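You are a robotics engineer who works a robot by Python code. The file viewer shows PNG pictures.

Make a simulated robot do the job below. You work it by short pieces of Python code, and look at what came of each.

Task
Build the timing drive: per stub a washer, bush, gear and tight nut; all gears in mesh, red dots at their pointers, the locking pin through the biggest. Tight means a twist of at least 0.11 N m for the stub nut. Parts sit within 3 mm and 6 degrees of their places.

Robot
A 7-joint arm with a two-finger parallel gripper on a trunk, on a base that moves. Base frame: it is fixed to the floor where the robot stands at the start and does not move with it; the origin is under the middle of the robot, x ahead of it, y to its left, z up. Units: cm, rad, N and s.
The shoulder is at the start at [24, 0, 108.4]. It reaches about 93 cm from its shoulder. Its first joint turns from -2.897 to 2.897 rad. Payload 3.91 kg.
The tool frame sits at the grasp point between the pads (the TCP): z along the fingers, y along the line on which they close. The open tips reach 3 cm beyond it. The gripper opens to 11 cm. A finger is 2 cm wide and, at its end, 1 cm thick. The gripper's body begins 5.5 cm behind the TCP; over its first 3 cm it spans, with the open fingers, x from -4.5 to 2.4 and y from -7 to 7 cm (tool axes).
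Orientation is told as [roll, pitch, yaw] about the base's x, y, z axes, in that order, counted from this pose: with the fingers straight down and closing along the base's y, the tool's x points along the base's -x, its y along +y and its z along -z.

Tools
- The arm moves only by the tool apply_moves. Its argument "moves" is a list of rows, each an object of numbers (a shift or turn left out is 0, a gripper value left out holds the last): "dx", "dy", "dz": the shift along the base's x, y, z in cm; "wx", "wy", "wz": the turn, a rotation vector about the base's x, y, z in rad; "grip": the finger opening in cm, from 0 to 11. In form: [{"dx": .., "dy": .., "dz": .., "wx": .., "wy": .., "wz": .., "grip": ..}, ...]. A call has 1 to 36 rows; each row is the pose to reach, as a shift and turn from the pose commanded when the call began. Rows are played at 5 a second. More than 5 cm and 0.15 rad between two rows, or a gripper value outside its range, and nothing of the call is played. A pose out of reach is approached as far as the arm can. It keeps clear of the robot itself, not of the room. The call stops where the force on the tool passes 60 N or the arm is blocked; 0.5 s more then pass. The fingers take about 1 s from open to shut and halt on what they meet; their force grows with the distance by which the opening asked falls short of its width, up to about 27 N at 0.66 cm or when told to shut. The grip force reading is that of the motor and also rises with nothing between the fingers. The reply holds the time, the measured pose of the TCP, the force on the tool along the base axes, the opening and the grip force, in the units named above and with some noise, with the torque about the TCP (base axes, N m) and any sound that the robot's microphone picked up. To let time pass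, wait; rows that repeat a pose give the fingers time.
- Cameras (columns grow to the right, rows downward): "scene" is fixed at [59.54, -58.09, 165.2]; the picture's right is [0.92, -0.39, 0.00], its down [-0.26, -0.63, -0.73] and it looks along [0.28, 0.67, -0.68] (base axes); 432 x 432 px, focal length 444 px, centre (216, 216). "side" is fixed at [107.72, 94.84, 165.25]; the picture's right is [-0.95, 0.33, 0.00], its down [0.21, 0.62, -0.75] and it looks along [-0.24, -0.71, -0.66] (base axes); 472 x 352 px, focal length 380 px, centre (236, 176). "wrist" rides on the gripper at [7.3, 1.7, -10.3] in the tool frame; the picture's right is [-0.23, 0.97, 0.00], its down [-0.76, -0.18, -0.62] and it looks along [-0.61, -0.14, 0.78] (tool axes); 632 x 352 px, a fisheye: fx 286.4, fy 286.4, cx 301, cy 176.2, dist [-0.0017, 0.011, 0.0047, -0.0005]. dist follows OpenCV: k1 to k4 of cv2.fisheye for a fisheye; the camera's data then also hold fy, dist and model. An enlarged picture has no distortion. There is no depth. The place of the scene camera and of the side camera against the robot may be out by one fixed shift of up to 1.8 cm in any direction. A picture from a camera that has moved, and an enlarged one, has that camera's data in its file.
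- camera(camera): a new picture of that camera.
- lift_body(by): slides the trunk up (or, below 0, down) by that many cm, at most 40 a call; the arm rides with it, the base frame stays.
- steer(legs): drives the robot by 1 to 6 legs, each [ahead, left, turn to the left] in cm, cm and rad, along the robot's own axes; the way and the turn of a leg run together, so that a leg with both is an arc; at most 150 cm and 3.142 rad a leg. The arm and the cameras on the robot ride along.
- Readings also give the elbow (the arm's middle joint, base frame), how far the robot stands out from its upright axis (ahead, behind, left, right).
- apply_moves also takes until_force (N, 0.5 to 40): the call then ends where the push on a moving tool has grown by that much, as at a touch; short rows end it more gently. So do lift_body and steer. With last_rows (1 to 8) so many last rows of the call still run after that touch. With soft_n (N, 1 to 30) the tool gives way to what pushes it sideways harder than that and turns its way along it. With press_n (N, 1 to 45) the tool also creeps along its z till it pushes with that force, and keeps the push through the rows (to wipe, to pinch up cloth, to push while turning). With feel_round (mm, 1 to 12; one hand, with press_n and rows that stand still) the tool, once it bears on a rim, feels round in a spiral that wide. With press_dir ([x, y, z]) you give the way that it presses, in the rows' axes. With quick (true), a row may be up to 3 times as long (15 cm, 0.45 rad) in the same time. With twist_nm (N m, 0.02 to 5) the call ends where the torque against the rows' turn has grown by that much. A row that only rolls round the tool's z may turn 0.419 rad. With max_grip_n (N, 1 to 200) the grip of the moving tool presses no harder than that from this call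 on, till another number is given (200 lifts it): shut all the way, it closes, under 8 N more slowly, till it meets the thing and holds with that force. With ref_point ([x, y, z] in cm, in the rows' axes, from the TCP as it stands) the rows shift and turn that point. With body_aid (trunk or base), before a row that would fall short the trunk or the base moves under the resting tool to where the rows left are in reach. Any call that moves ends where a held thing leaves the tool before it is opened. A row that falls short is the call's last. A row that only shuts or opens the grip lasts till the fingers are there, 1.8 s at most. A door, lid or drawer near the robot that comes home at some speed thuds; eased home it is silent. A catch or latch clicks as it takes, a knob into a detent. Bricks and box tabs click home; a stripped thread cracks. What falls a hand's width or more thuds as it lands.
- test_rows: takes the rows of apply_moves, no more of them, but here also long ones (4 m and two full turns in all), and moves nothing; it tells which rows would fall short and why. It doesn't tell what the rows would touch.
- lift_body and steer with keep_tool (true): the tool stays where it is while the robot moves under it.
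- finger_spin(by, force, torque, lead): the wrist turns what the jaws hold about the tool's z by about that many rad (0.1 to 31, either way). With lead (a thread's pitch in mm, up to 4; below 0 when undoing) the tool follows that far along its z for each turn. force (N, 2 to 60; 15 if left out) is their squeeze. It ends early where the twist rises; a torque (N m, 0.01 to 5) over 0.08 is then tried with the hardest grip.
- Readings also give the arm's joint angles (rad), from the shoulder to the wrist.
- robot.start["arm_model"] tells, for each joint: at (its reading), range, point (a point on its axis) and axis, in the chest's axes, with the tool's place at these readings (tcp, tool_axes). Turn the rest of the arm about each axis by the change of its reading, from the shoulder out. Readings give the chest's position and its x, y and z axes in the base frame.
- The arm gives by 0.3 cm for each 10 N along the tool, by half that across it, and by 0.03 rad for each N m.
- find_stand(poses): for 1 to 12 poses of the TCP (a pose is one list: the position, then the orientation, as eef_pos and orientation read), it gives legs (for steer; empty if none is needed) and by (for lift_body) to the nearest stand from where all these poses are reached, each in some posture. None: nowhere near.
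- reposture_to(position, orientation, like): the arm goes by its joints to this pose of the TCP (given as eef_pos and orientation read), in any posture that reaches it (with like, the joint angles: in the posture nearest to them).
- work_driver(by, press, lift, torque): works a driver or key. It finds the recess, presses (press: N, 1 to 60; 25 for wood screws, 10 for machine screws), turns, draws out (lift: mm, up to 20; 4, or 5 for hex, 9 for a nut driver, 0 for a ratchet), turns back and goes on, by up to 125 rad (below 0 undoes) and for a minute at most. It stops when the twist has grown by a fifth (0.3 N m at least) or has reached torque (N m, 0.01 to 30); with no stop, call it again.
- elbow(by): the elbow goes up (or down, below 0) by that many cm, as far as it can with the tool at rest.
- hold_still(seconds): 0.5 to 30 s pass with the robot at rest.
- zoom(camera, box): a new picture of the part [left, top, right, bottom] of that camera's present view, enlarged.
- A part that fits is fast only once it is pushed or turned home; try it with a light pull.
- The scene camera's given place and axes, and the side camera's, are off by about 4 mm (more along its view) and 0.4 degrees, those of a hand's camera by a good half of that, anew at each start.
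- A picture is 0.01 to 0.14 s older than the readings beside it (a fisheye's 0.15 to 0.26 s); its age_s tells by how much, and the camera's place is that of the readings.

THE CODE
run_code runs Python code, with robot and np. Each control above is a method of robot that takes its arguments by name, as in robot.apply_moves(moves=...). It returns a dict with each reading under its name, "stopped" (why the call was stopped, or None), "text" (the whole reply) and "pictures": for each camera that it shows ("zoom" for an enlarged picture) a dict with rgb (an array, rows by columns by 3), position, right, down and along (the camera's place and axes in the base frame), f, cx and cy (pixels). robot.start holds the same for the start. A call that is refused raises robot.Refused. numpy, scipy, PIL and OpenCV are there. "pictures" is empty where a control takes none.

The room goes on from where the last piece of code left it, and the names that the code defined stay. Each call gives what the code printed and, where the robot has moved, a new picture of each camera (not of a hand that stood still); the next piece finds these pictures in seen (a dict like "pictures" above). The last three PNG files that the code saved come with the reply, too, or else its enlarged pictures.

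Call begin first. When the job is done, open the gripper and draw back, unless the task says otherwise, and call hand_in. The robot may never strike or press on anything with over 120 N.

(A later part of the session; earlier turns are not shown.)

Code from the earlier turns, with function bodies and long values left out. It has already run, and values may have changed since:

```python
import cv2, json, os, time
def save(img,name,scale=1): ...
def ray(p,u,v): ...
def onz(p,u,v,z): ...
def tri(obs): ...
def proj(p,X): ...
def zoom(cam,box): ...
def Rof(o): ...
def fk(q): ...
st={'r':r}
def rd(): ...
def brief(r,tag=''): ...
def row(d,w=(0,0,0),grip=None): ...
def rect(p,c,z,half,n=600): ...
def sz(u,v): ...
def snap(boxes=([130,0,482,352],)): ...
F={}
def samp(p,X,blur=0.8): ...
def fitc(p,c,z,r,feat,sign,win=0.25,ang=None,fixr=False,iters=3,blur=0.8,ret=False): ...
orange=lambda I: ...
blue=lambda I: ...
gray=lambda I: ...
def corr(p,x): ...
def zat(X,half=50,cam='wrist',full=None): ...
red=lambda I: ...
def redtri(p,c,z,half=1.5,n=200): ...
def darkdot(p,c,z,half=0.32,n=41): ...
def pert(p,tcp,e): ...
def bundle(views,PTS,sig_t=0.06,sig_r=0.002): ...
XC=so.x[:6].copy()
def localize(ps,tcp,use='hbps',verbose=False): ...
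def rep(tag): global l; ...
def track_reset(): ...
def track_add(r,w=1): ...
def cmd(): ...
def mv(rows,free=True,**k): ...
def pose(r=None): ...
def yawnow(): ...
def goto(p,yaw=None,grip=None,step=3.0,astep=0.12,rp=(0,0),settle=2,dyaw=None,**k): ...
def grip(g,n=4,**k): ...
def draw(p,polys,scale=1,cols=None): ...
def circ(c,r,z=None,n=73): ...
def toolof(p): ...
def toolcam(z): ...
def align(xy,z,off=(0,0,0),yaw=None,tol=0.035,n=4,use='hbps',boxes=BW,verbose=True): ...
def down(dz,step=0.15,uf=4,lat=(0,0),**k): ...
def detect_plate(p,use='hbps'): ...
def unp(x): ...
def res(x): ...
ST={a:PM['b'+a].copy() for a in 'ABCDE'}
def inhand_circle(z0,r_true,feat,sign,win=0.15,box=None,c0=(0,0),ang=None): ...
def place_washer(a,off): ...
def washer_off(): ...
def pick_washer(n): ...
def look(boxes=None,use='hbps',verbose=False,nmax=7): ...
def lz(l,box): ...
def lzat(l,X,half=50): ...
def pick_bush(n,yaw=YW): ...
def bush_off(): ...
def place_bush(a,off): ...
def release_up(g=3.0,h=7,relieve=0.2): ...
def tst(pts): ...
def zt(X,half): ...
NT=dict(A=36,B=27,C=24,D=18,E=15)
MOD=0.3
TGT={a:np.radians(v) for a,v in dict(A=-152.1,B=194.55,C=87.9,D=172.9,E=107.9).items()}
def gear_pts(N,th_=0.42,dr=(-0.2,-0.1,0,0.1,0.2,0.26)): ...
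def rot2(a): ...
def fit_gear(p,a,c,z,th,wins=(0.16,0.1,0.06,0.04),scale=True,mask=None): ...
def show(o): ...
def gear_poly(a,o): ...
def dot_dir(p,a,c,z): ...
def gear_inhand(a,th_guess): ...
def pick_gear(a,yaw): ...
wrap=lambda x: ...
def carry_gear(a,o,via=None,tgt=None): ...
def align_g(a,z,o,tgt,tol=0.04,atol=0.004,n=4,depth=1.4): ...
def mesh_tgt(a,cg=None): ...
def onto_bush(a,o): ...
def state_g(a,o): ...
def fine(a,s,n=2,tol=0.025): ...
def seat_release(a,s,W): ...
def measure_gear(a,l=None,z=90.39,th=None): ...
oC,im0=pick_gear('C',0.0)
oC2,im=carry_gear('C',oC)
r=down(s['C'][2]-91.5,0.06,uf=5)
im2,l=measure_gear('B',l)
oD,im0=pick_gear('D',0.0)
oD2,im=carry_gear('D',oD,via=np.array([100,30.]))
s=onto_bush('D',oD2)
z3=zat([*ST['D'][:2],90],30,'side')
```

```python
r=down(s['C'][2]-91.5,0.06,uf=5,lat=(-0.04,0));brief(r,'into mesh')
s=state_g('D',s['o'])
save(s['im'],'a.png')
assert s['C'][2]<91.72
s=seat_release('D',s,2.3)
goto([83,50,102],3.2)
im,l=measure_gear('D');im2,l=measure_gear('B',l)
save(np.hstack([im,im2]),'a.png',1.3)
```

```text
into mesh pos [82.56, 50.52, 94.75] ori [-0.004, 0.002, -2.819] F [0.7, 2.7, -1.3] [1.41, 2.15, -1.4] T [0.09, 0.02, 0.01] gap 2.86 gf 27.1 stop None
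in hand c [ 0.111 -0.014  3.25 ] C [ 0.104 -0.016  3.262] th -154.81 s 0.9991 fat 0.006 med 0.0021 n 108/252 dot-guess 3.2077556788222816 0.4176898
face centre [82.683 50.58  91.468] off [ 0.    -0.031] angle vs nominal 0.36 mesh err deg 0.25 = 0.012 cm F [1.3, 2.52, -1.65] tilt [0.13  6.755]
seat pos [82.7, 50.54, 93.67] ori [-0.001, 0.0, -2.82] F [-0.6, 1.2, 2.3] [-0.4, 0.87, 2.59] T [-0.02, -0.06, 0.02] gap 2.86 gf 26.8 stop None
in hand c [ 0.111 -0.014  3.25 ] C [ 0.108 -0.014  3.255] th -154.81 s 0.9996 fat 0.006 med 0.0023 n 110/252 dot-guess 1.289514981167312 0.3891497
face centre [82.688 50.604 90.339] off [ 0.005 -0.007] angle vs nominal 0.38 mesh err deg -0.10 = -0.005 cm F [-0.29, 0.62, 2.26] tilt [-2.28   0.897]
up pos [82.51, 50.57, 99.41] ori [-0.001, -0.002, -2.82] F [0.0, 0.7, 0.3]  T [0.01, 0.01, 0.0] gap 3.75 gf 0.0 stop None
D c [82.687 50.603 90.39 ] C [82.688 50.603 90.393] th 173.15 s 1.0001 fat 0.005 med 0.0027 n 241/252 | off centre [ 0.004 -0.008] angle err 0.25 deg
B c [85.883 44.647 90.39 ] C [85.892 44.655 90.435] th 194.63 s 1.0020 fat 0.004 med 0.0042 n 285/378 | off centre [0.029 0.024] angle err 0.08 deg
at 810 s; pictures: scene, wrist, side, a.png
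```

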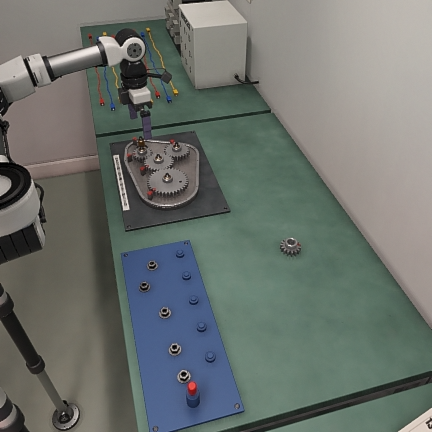

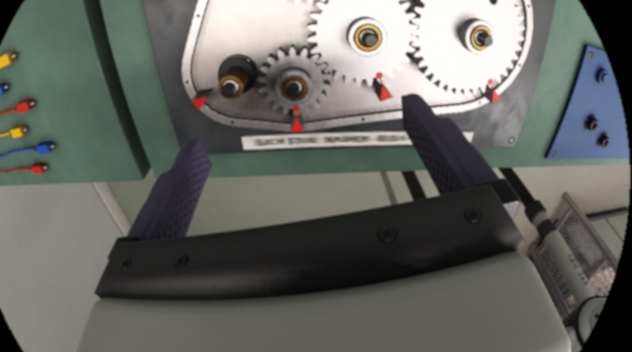

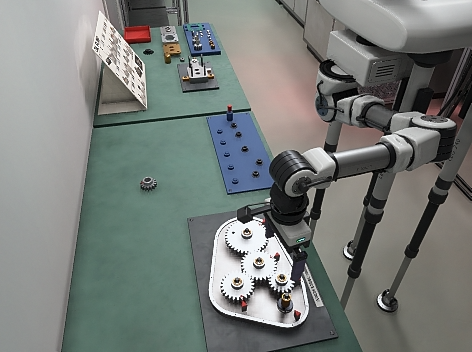

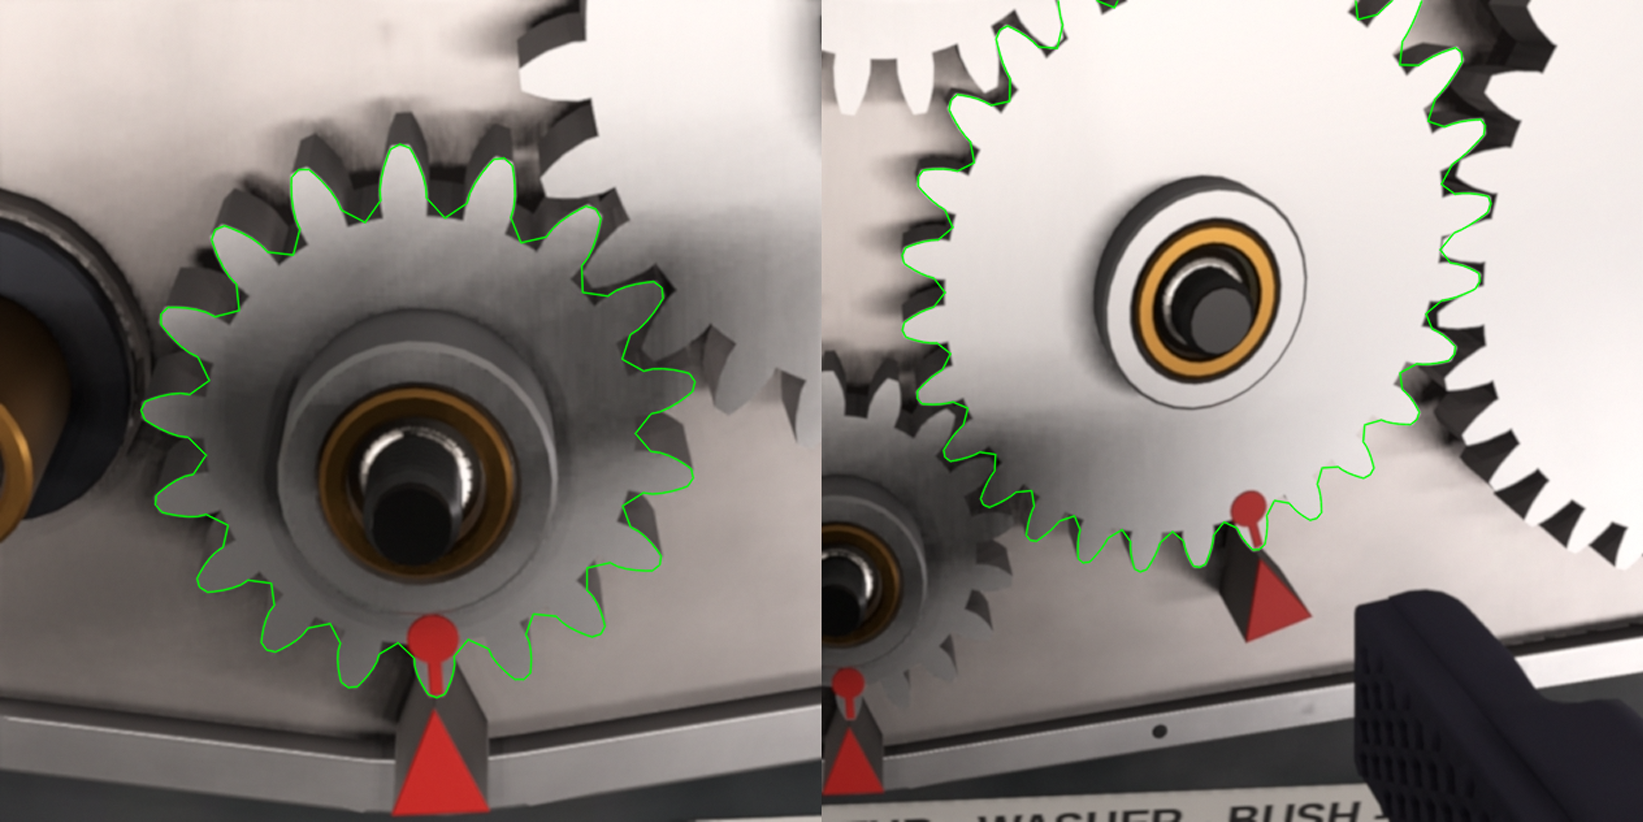

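```python
goto([98,28,101],2.4)
goto([105,5,100],2.2)
oE,im0=pick_gear('E',2.2)
oE2,im=carry_gear('E',oE,via=np.array([97,28.]))
s=onto_bush('E',oE2)
z3=zat([*ST['E'][:2],90],30,'side')
save(np.hstack([s['im'],cv2.resize(z3['rgb'],(632,632))]),'a.png',1.3)
```

```text
seen c [106.149   3.287  87.41 ] C [106.142   3.305  87.365] th -15.66 s 0.9974 fat 0.008 med 0.0020 n 205/210 cam-cmd [0.032 0.059 0.009]
at hub pos [106.14, 3.29, 90.64] ori [-0.001, -0.003, 2.205] F [-0.3, 0.4, -0.2] [0.08, -0.02, 0.17] T [0.05, -0.01, -0.01] gap 4.43 gf 0.1 stop None
grip pos [106.14, 3.29, 90.63] ori [-0.001, -0.003, 2.205] F [0.1, 0.1, 0.5] [0.04, -0.12, 0.08] T [0.02, -0.01, 0.0] gap 2.81 gf 27.4 stop None
lifted pos [106.25, 3.3, 91.45] ori [0.001, -0.003, 2.205] F [0.0, 0.0, -2.4] [0.13, 0.21, -1.73] T [0.01, 0.03, -0.01] gap 2.81 gf 27.3 stop None
 pos [106.13, 3.22, 94.05] ori [0.001, -0.003, 2.205] F [0.1, -0.5, -1.3] [-0.43, -0.28, -1.15] T [0.01, -0.03, 0.0] gap 2.81 gf 27.1 stop None
in hand c [ 0.025 -0.011  3.25 ] C [ 0.017 -0.013  3.265] th -38.05 s 0.9989 fat 0.006 med 0.0023 n 66/210 dot-guess 0.1463797899327878 0.49410263
yaw 2.2005337558988156 -> 4.360643084929656
 pos [83.77, 55.54, 97.97] ori [-0.005, -0.002, -1.925] F [0.7, -0.1, -1.3] [-0.22, -0.11, -1.54] T [0.0, 0.04, 0.0] gap 2.81 gf 27.0 stop None
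in hand c [ 0.027 -0.009  3.25 ] C [ 0.015 -0.012  3.272] th -38.04 s 0.9983 fat 0.004 med 0.0024 n 62/210 dot-guess -0.07305884909970753 0.3747138
target 107.73119121674017 nominal 107.9
  err [-0.097 -0.083 -0.009] ang -0.03 ['pE', 'h13', 'h12', 'h0', 'h11', 'pC', 'h10'] [0.008 0.007 0.01 ] tilt [-3.215 -1.121] F [-0.1, 0.23, -1.52]
  err [ 0.075  0.042 -0.007] ang -0.04 ['pE', 'h13', 'h12', 'h0', 'h11', 'pC', 'h10'] [0.007 0.007 0.01 ] tilt [-3.714  0.975] F [0.05, -0.36, -1.5]
 pos [83.61, 55.26, 96.57] ori [-0.005, -0.002, -1.925] F [-0.5, 0.1, -1.8] [-0.23, 0.13, -1.83] T [0.02, 0.0, 0.01] gap 2.81 gf 27.2 stop None
  err [0.109 0.089 0.069] ang -0.05 ['pE', 'h13', 'h12', 'h0', 'pC', 'h2'] [0.006 0.006 0.012] tilt [-1.391  1.141] F [-0.15, -0.29, -1.27]
  err [ 0.06  -0.008  0.032] ang -0.02 ['pE', 'h13', 'h12', 'h0', 'h11', 'pC', 'h10'] [0.006 0.006 0.009] tilt [-3.361  1.074] F [-0.17, 0.29, -1.4]
  err [-0.038  0.024 -0.015] ang -0.03 ['pE', 'h13', 'h12', 'h0', 'h11', 'pC', 'h10'] [0.006 0.006 0.009] tilt [-3.547  1.017] F [-0.13, 0.05, -1.48]
on bush pos [83.84, 55.57, 95.39] ori [-0.005, -0.002, -1.925] F [-0.5, 0.6, -1.4] [-0.08, -0.18, -1.84] T [-0.01, -0.01, 0.02] gap 2.81 gf 26.9 stop None
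in hand c [ 0.019 -0.009  3.25 ] C [0.087 0.007 3.124] th -37.64 s 1.0093 fat 0.001 med 0.0046 n 68/210 dot-guess 0.2717851492610833 0.37910253
face centre [83.881 55.597 92.301] off [0.15  0.117] angle vs nominal -0.54 mesh err deg -2.74 = -0.108 cm F [-0.26, -0.11, -1.68] tilt [-3.758  0.619]
at 847 s; pictures: scene, wrist, side, a.png
```

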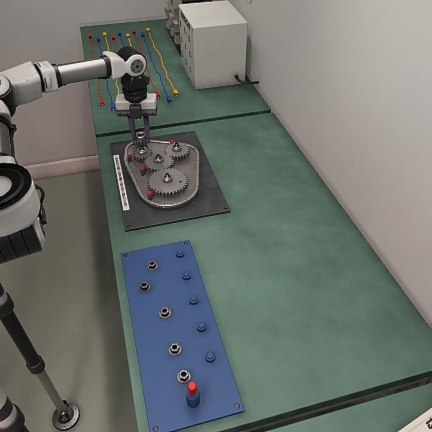

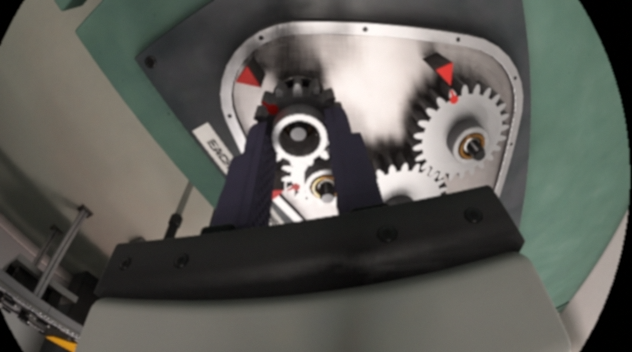

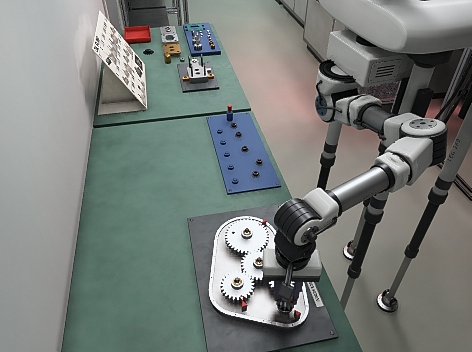

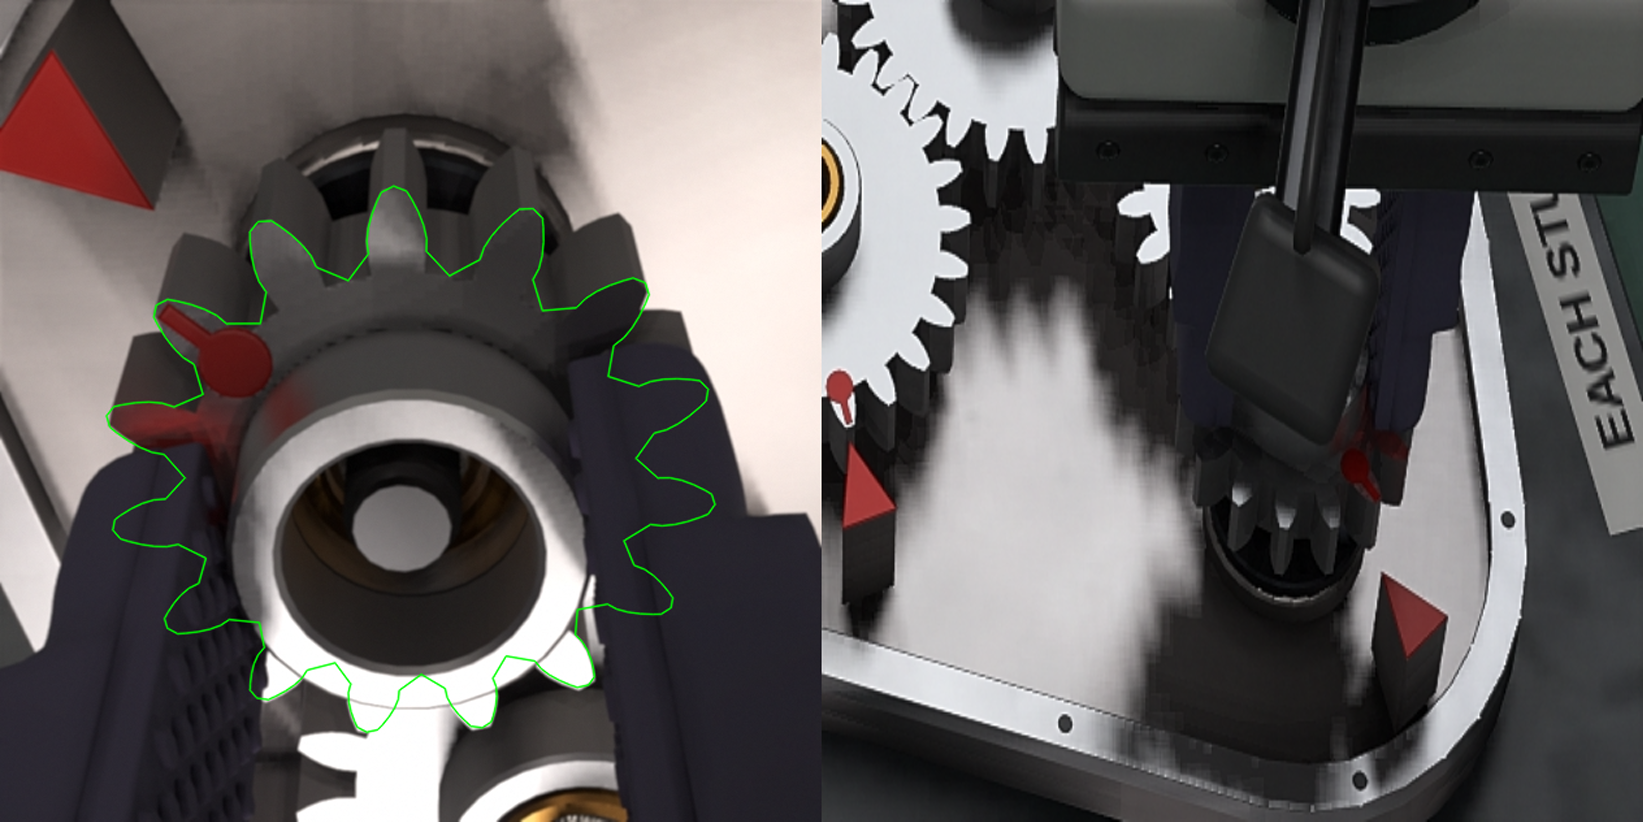

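```python
def state_g(a,o):
    l=look(nmax=5);o2,im=gear_inhand(a,o['th'])
    if a=='E': o2=oE2
    d=l['R']@np.array([np.cos(o2['th']),np.sin(o2['th']),0]);C=l['tcp']+l['R']@o2['C'];th=np.arctan2(d[1],d[0])
    ea=wrap(mesh_tgt(a,C)-th)
    print('face centre',C,'off',C[:2]-ST[a][:2],'angle vs nominal %.2f'%np.degrees(wrap(th-TGT[a])),'mesh err deg %.2f = %.3f cm'%(np.degrees(ea),ea*MOD*NT[a]/2),'F',st['r']['mean force'],'tilt',l['R'][:2,2]*1000)
    return dict(l=l,o=o2,C=C,th=th,ea=ea,im=im,F=np.array(st['r']['mean force']))
r=down(0.7,0.06,uf=5,lat=(-0.06,-0.02));brief(r,'into mesh')
s=state_g('E',oE2)
save(s['im'],'a.png')
assert s['C'][2]<91.72
s=seat_release('E',s,1.6)
goto([84,52,102],3.6)
im,l=measure_gear('E');im2,l=measure_gear('D',l)
save(np.hstack([im,im2]),'a.png',1.3)
```

```text
into mesh pos [83.84, 55.5, 94.87] ori [-0.005, -0.002, -1.925] F [-0.6, -0.3, -1.3] [-0.2, 0.12, -1.54] T [0.0, -0.01, -0.01] gap 2.81 gf 27.6 stop None
in hand c [ 0.02  -0.008  3.25 ] C [0.088 0.008 3.124] th -37.67 s 1.0094 fat -0.001 med 0.0045 n 65/210 dot-guess 0.3020015172805081 0.3699432
face centre [83.785 55.522 91.499] off [0.054 0.042] angle vs nominal -0.15 mesh err deg -1.15 = -0.045 cm F [-0.17, -0.41, -1.59] tilt [-2.685  0.974]
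seat pos [83.86, 55.43, 93.58] ori [-0.003, 0.0, -1.925] F [-0.9, 0.4, 2.6] [-0.13, 0.03, 2.25] T [0.0, 0.0, 0.04] gap 2.81 gf 27.5 stop None
in hand c [ 0.023 -0.017  3.25 ] C [ 0.057 -0.009  3.187] th -37.32 s 1.0047 fat 0.002 med 0.0036 n 61/210 dot-guess 0.42398713026268414 0.38166738
face centre [83.802 55.512 90.332] off [0.072 0.032] angle vs nominal -0.13 mesh err deg -1.65 = -0.065 cm F [-0.44, -0.65, 2.39] tilt [-2.423  1.802]
up pos [83.76, 55.62, 99.49] ori [-0.005, 0.0, -1.925] F [-0.6, 0.6, 0.4]  T [0.03, 0.03, 0.0] gap 3.82 gf 0.1 stop None
E c [83.819 55.493 90.39 ] C [83.811 55.495 90.368] th 107.13 s 0.9990 fat 0.006 med 0.0023 n 203/210 | off centre [0.088 0.013] angle err -0.77 deg
D c [82.694 50.611 90.39 ] C [82.703 50.614 90.413] th 172.92 s 1.0011 fat 0.006 med 0.0025 n 248/252 | off centre [ 0.011 -0.001] angle err 0.02 deg
at 864 s; pictures: scene, wrist, side, a.png
```

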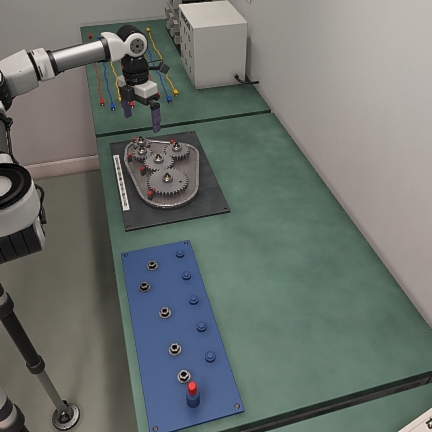

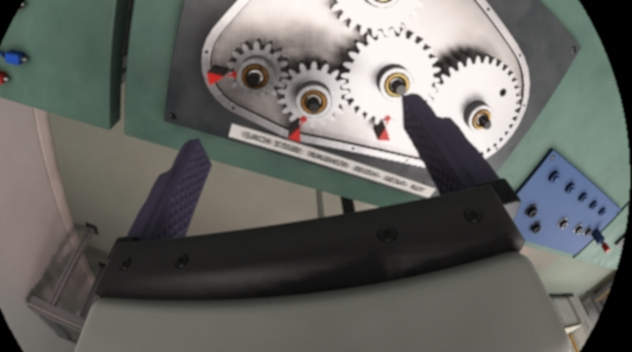

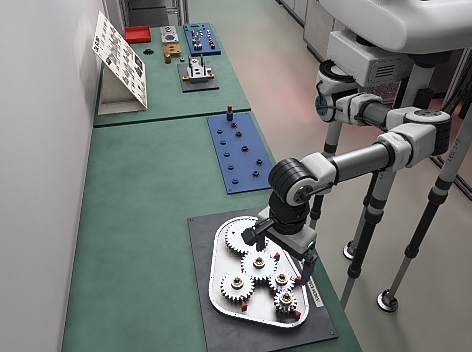

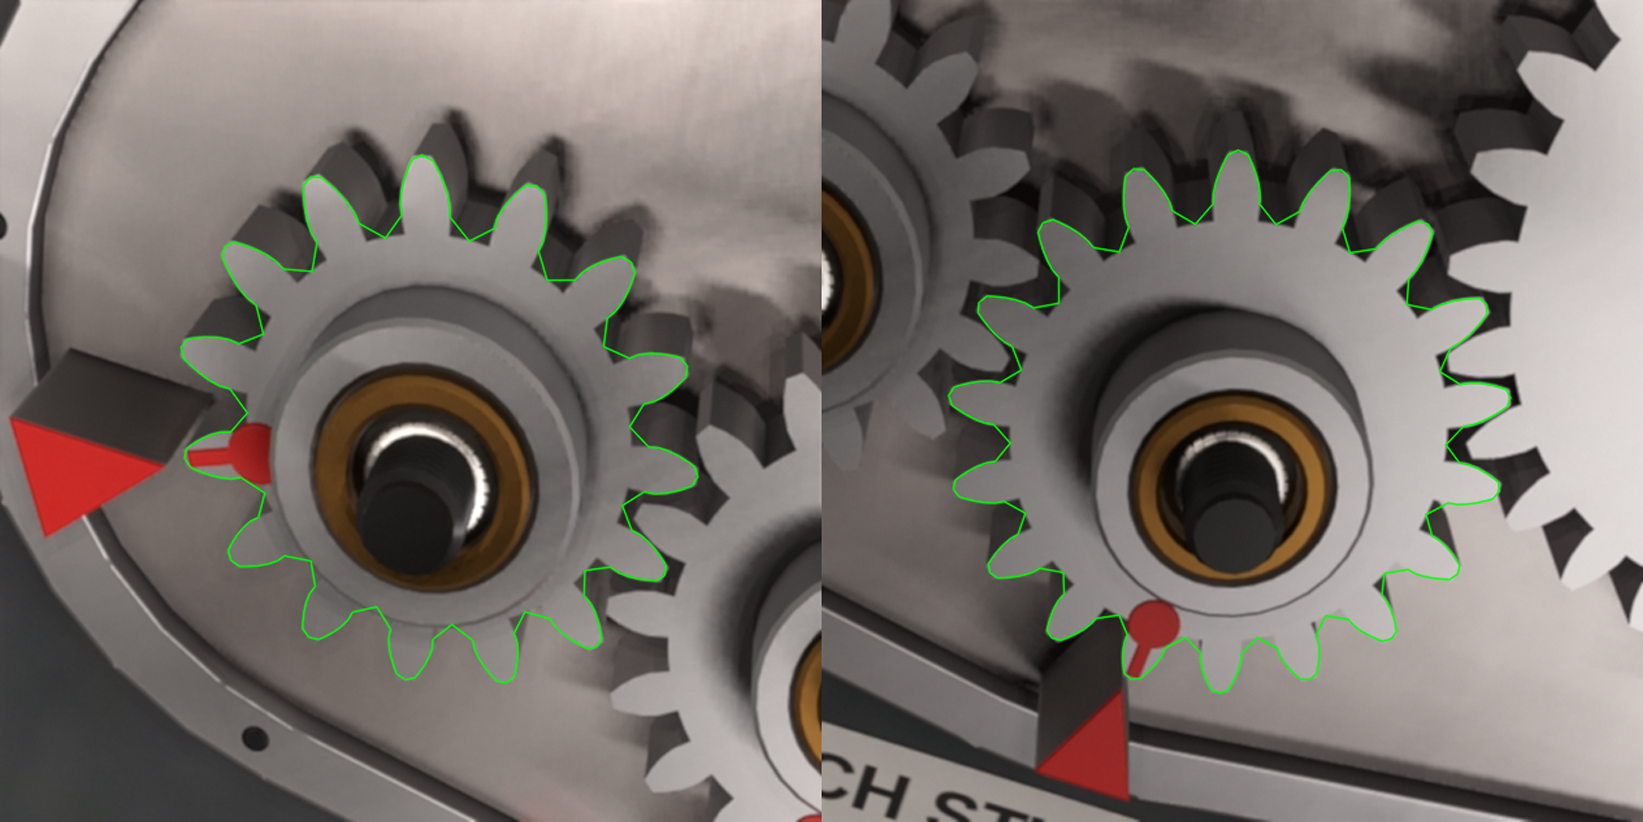

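```python
goto([90,38,103],2.15)
r=robot.steer(legs=[[-10.5,2,0]]);st['r']=r;track_reset();print(r['robot x, y, heading'],r['eef_pos'])
goto([78,20,101],2.15,grip=3.4)
NV=[]
c=F['N5']
for yaw in (2.15,3.6):
    goto([c[0],c[1],96],yaw);goto([c[0],c[1],93],yaw);NV.append(zt(np.r_[c[:2],87.4],35))
z3=zat(np.r_[c[:2]-[1.1,0],86],10,'scene');z4=zat(np.r_[F['N3'][:2]-[1.1,0],86],10,'side')
save(np.vstack([np.hstack([v['rgb'] for v in NV]),np.hstack([cv2.resize(v['rgb'],(632,632)) for v in (z3,z4)])]),'a.png')
```

```text
[13.84, 12.31, -0.01] [79.57, 40.07, 102.97]
at 879 s; pictures: scene, wrist, side, a.png
```

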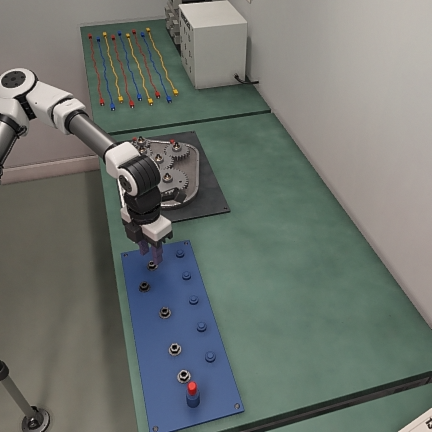

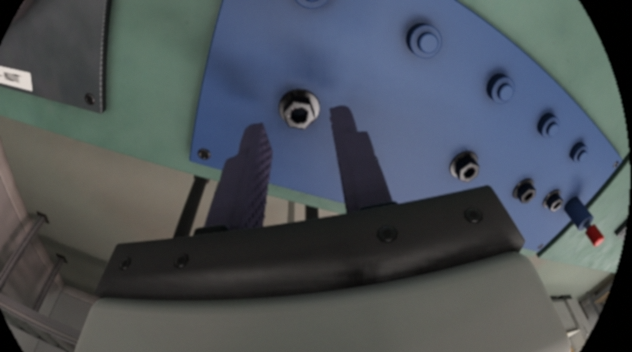

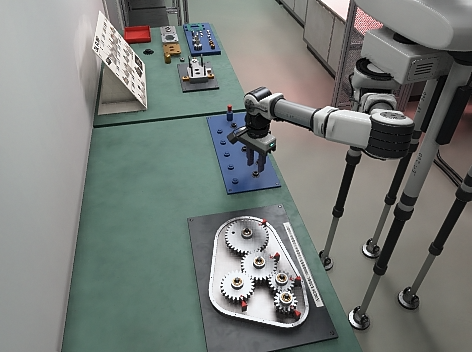

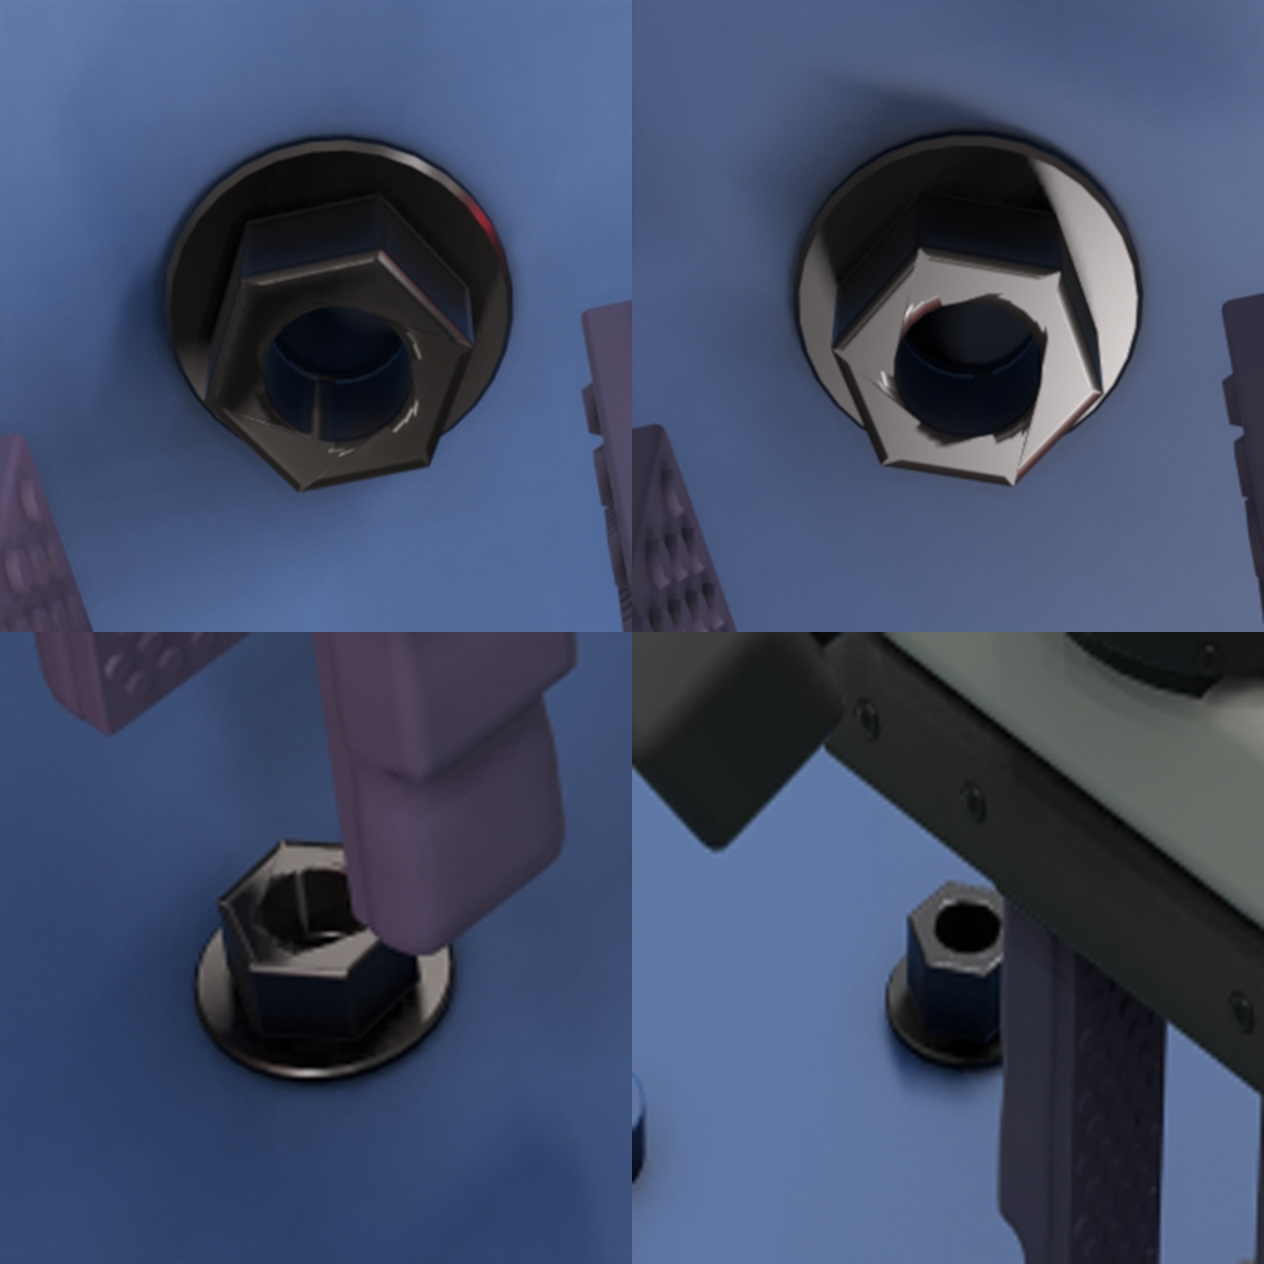

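```python
c0=[(245,279),(381,252),(473,346),(430,466),(301,490),(207,406)]
c1=[(289,249),(428,273),(471,394),(382,485),(251,464),(203,350)]
# which corners match
best=None
for sft in range(6):
    T=[tri([(NV[0],*c0[i]),(NV[1],*c1[(i+sft)%6])]) for i in range(6)]
    e=np.mean([t[1][0] for t in T]);P=np.array([t[0] for t in T])
    print(sft,round(e,3),P.mean(0),P[:,2].std().round(3))
for v,cc in zip(NV,(c0,c1)):
    P=np.array([onz(v,*q,87.8) for q in cc]);m=P.mean(0);d=P-m
    print(m,np.linalg.norm(d,axis=1),np.degrees(np.arctan2(d[:,1],d[:,0]))%60)
    o=fitc(v,m,86.8,1.25,blue,1,win=0.25);print(o)
def hexpoly(c,z,th,R=0.924):
    t=th+np.arange(7)*np.pi/3;return np.c_[c[0]+R*np.cos(t),c[1]+R*np.sin(t),np.full(7,z)]
save(np.hstack([rect(v,F['N5'],87.8,2,600) for v in NV]),'a.png')
```

```text
0 0.299 [73.248 10.131 88.08 ] 1.039
1 0.027 [73.209 10.152 88.077] 0.014
2 0.306 [73.17  10.174 88.056] 1.043
3 0.464 [73.169 10.175 88.039] 1.821
4 0.604 [73.208 10.153 88.043] 2.103
5 0.457 [73.247 10.131 88.062] 1.82
[73.141 10.299 87.8  ] [0.988 0.979 0.98  0.988 0.973 0.992] [31.708 32.583 33.383 32.292 32.61  33.977]
(array([73.167, 10.263, 86.8  ]), np.float64(1.3055231666583818), 0.0030948147537639414, 94)
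[73.102 10.111 87.8  ] [0.988 0.984 0.984 0.98  0.983 0.974] [32.35  32.379 32.077 32.265 32.018 32.648]
(array([73.144, 10.132, 86.8  ]), np.float64(1.304116053464907), 0.002891959972344371, 98)
at 879 s; pictures: a.png
```

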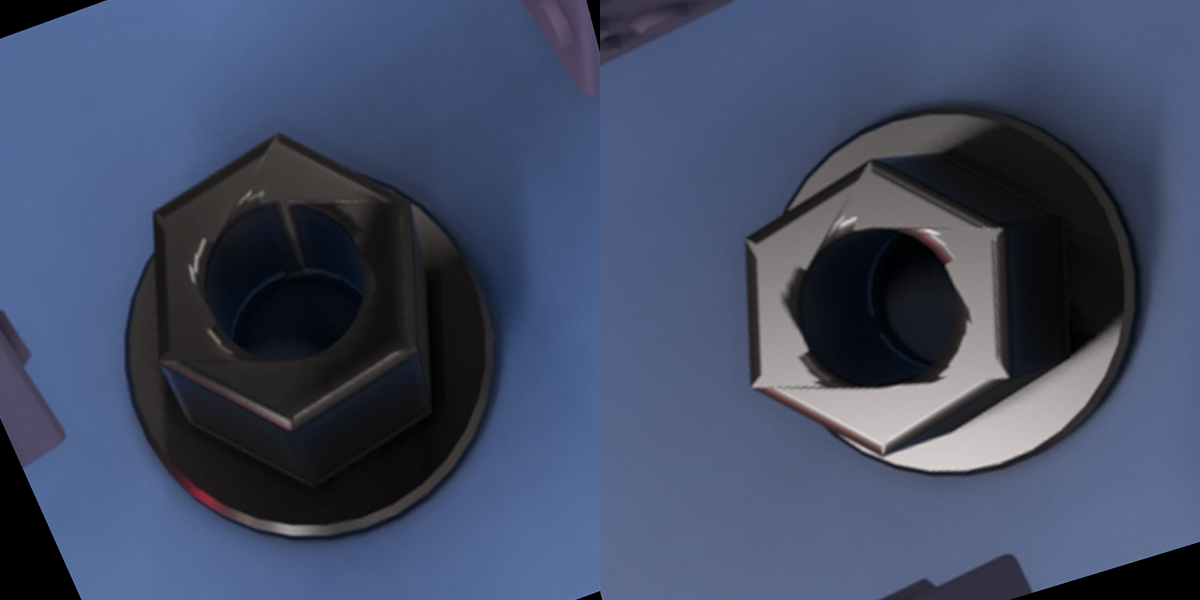

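```python
def fit_hex(p,c,z,th=None,R=0.98,use=None,rng=0.12):
    """best centre and corner angle of the hex outline on plane z, by summed edge strength"""
    u=np.linspace(-0.38,0.38,9);ap=R*np.cos(np.pi/6)
    def score(x):
        k=x[2]+np.pi/6+np.arange(6)*np.pi/3;n=np.c_[np.cos(k),np.sin(k)];t=np.c_[-n[:,1],n[:,0]]
        Q=x[:2]+n[:,None,:]*ap+t[:,None,:]*u[None,:,None]
        X=np.stack([Q-0.02*n[:,None,:],Q+0.02*n[:,None,:]],2).reshape(54,2,2)
        I,ok=samp(p,np.concatenate([X,np.full((54,2,1),z)],-1),1.0)
        g=np.sqrt(np.linalg.norm(I[:,1]-I[:,0],axis=1)*ok.all(1))
        return g.sum()
    ths=np.radians(np.arange(0,60,2.)) if th is None else th+np.radians(np.arange(-6,6.1,2))
    gr=np.arange(-rng,rng+1e-6,0.03)
    best=max(((score(np.array([c[0]+a,c[1]+b,t])),c[0]+a,c[1]+b,t) for t in ths for a in gr for b in gr))
    from scipy.optimize import minimize
    x=np.array(best[1:]);s=minimize(lambda y:-score(y),x,method='Nelder-Mead',options=dict(initial_simplex=x+np.vstack([np.zeros(3),np.eye(3)*0.02]),xatol=1e-3))
    return np.r_[s.x[:2],z],s.x[2],-s.fun
def hexpoly(c,th,R=0.98):
    t=th+np.arange(7)*np.pi/3;return np.c_[c[0]+R*np.cos(t),c[1]+R*np.sin(t),np.full(7,c[2])]
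BN=[265,75,335,145];BN2=[262,92,338,168]
def see_nut(c):
    rd();z=corr(zoom('wrist',BN),XC);t,Rm=toolof(z);dc=t-cmd()[0]
    o=fitc(z,c,86.8,1.3,blue,1,win=0.4)
    h,th,sc=fit_hex(z,o[0],87.85)
    print('nut',o,'hex',h,np.degrees(th)%60,round(sc),'cam-cmd',dc)
    # place relative to the tool axis, with the commanded height
    rel=o[0]-z['position'];rel=rel*(1+(-0.6*dc[2])/(-rel[2]))
    s=(z['position']+rel)[:2]-0.8*dc[:2]
    return s,th,draw(z,[circ(o[0],o[1]),hexpoly(h,th)])
def pick_nut(n,ynear=3.6):
    c=F[n][:2].copy()
    goto([*c,97],ynear,grip=3.2);goto([*c,93],ynear)
    s1,th,im=see_nut(c);assert np.linalg.norm(s1-c)<0.5
    yaw=th+np.round((ynear-th)/(np.pi/3))*np.pi/3
    goto([*s1,92.6],yaw)
    s2,th2,im=see_nut(s1);assert np.linalg.norm(s1-s2)<0.25 and abs(wrap(6*(th2-th))/6)<0.1
    c=0.4*s1+0.6*s2
    r=goto([*c,90.2],yaw,step=0.6,until_force=5);brief(r,'at nut');assert not r['stopped']
    r=grip(0.8,7);brief(r,'grip');assert 1.4<r['finger_gap']<1.75
    r=goto([*c,91.2],step=0.4);r=goto([*c,99.5],step=2);rd()
    return im
def nut_off():
    z=corr(zoom('wrist',BN2),XC);tc=toolcam(z)
    o=fitc(tc,(0,0),3.45,1.3,gray,0,win=0.25,ang=(-0.7,0.95),fixr=True)
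    h,th,sc=fit_hex(tc,(0,0),2.35,th=0.0,rng=0.21)
    print('in hand flange',o,'hex',h,np.degrees(th))
    return o[0],h,draw(tc,[circ(o[0],1.3),hexpoly(h,th),circ(h,0.5)])
im=pick_nut('N5')
f,h,im2=nut_off()
save(np.hstack([im,im2]),'a.png',1.3)
```

```text
nut (array([73.073, 10.041, 86.8  ]), np.float64(1.3130634239649446), 0.004505873788730019, 98) hex [73.038 10.061 87.85 ] 32.314676322537636 497 cam-cmd [-0.026 -0.132  0.074]
nut (array([73.197, 10.024, 86.8  ]), np.float64(1.304970848777625), 0.004750052821022588, 96) hex [73.237  9.977 87.85 ] 32.11595201767094 536 cam-cmd [ 0.07  -0.164 -0.034]
at nut pos [73.26, 10.22, 90.25] ori [-0.005, 0.001, -2.579] F [0.0, 0.4, 1.1] [0.06, 0.15, -0.04] T [0.02, 0.02, 0.02] gap 3.19 gf 0.0 stop None
grip pos [73.24, 10.18, 90.24] ori [-0.002, -0.002, -2.577] F [1.0, 0.5, 0.2] [0.02, 0.11, -0.04] T [0.0, 0.01, 0.03] gap 1.63 gf 24.1 stop None
in hand flange (array([-0.027, -0.02 ,  3.45 ]), 1.3, 0.0025043734414564867, 99) hex [-0.114  0.03   2.35 ] 0.13205480977265024
at 889 s; pictures: scene, wrist, side, a.png
```

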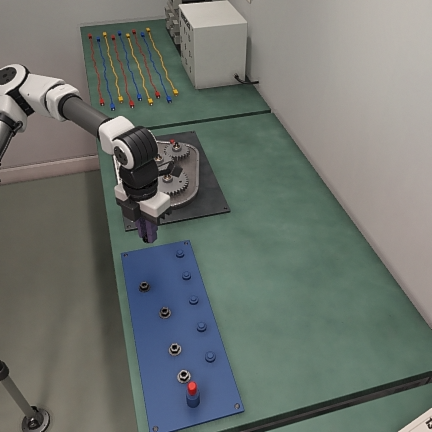

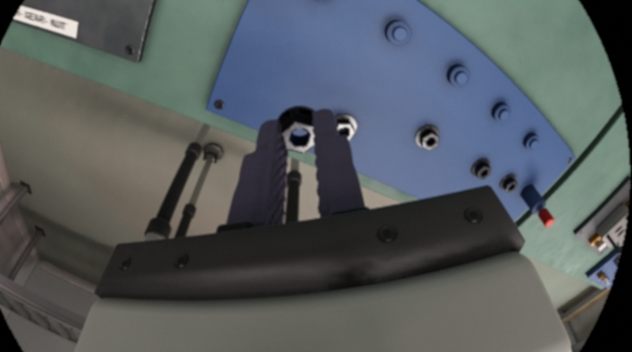

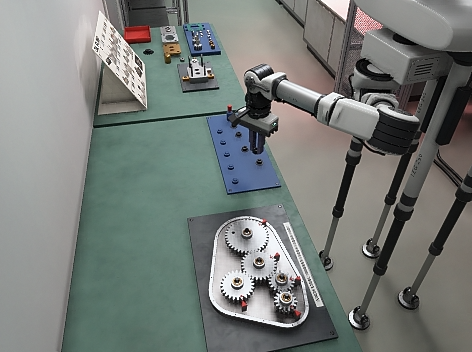

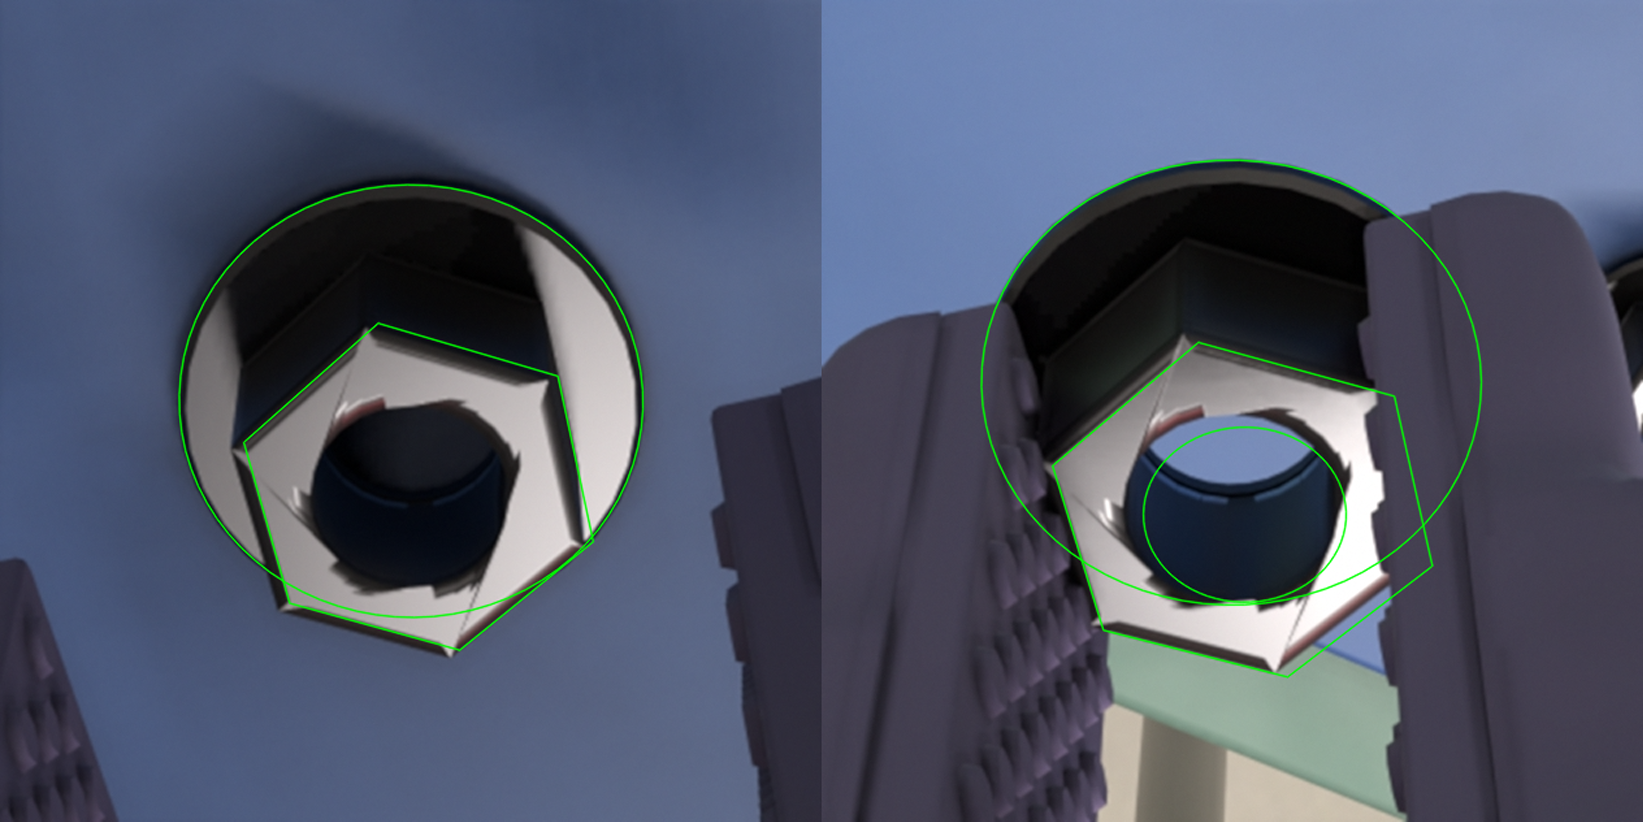

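```python
def nut_to_stub(a,off,yaw=5.2):
    S_=ST[a]
    goto([79,25,100],4.2);goto([S_[0],S_[1],100],yaw);goto([S_[0],S_[1],97.4],yaw)
    l=align(S_,97.4,off,n=2,tol=0.08)
    r=down(l['tcp'][2]-96.6,0.2,uf=4);assert not r['stopped']
    l=align(S_,96.6,off,n=4,tol=0.04)
    r=down(0.8,0.05,uf=4);brief(r,'touch')
    l=look(nmax=5);pt=l['tcp']+l['R']@np.array(off);print('tcp',l['tcp'],'nut-stub',pt[:2]-S_[:2],'bottom z',pt[2],st['r']['mean force'],st['r']['joint angles'])
    return l
offN=np.array([-0.06,-0.015,3.58])
l=nut_to_stub('B',offN)
z=lz(l,BN2);z3=zat([*(ST['B'][:2]-[1.1,0]),91],14,'scene')
save(np.hstack([z['rgb'],cv2.resize(z3['rgb'],(632,632))]),'a.png',1.3)
```

```text
err [-0.052  0.115  0.078] 10 [0.007 0.006 0.005] tilt [-1.813  1.263]
  err [-0.001 -0.037  0.059] 9 [0.008 0.009 0.005] tilt [-2.127  0.165]
  err [ 0.001  0.006 -0.023] 9 [0.007 0.006 0.005] tilt [-1.17   0.981]
touch pos [85.84, 44.83, 95.84] ori [-0.003, 0.0, -1.086] F [1.2, -0.1, 0.2] [0.06, -0.46, -0.33] T [-0.03, 0.01, -0.02] gap 1.63 gf 24.0 stop None
tcp [85.878 44.702 95.903] nut-stub [0.032 0.022] bottom z 92.32305516825069 [-0.18, -0.29, -0.41] [-1.325, 1.822, 1.651, 1.438, 1.309, 1.527, -2.161]
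at 902 s; pictures: scene, wrist, side, a.png
```

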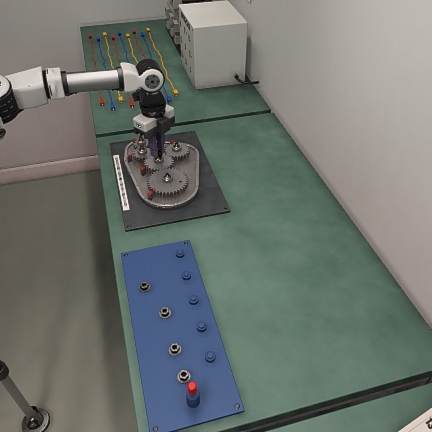

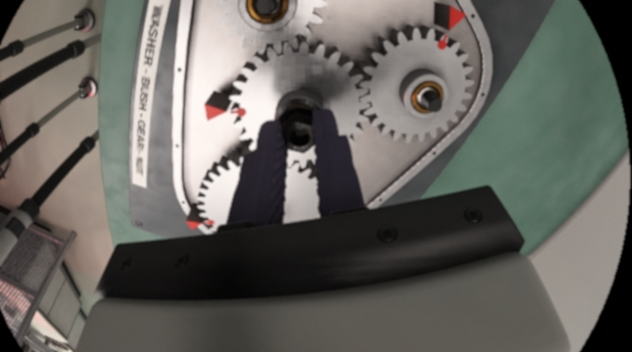

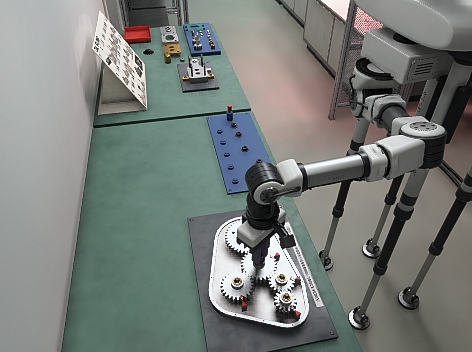

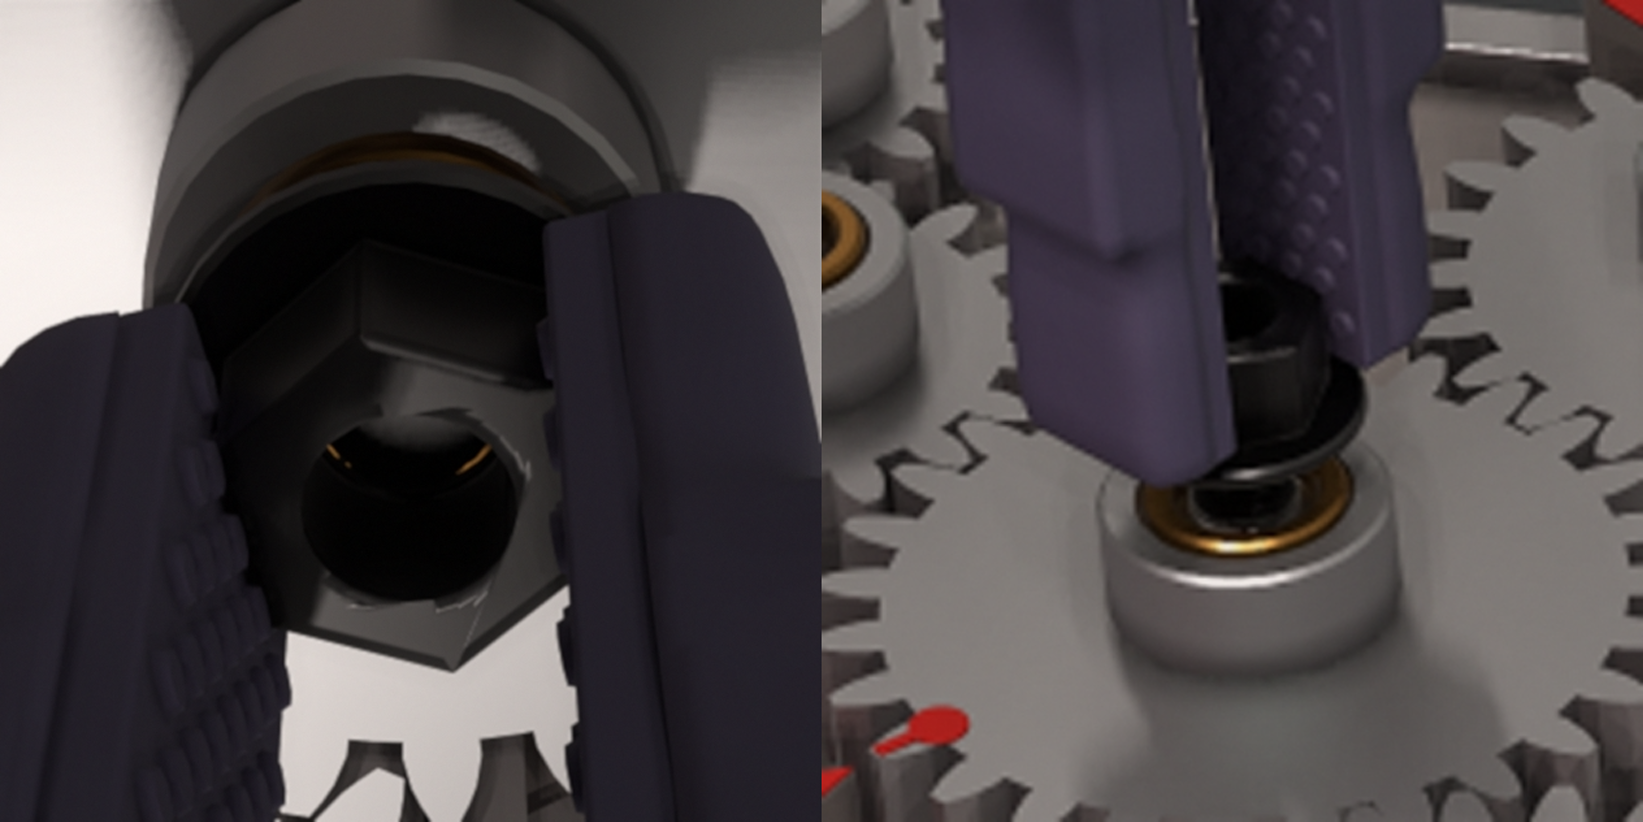

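```python
r=down(0.6,0.04,uf=4);brief(r,'touch');print(r['text'])
l=look(nmax=5);pt=l['tcp']+l['R']@offN;print('tcp',l['tcp'],'nut-stub',pt[:2]-ST['B'][:2],'bottom z',pt[2],st['r']['mean force'])
z=lz(l,BN2);z3=zat([*(ST['B'][:2]-[1.1,0]),91],14,'scene')
save(np.hstack([z['rgb'],cv2.resize(z3['rgb'],(632,632))]),'a.png',1.0)
```

```text
touch pos [85.76, 44.6, 95.72] ori [-0.003, 0.0, -1.086] F [0.1, -0.4, -0.3]  T [-0.07, -0.01, -0.03] gap 1.63 gf 24.4 stop stopped in row 10: the force on the tool changed by as much as was asked; the commanded pose now lies on the row's line, as far along as the tool got
time_s: 904.4
eef_pos: [85.76, 44.6, 95.72]
orientation: [-0.003, 0.0, -1.086]
ft_force: [0.1, -0.4, -0.3]
ft_torque: [-0.07, -0.01, -0.03]
finger_gap: 1.63
gripper_force: 24.4
joint angles: [-1.326, 1.82, 1.653, 1.442, 1.311, 1.524, -2.162]
elbow: [49.74, 45.15, 116.98]
joints allow a turn about the tool's z of: [5.061, -0.873]
trunk travel left (down, up): [-59.9, 8.3]
robot x, y, heading: [13.79, 12.32, -0.01]
stands out: [78.1, 34.0, 42.6, 34.0]
chest position: [27.66, 12.1, 108.48]
chest axes: [[1.0, -0.006, 0.0], [0.006, 1.0, 0.0], [0.0, 0.0, 1.0]]
stopped in row 10: the force on the tool changed by as much as was asked; the commanded pose now lies on the row's line, as far along as the tool got
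tcp [85.885 44.666 95.696] nut-stub [ 0.038 -0.018] bottom z 92.11577391358315 [-0.22, -0.33, 0.36]
at 905 s; pictures: scene, wrist, side, a.png
```

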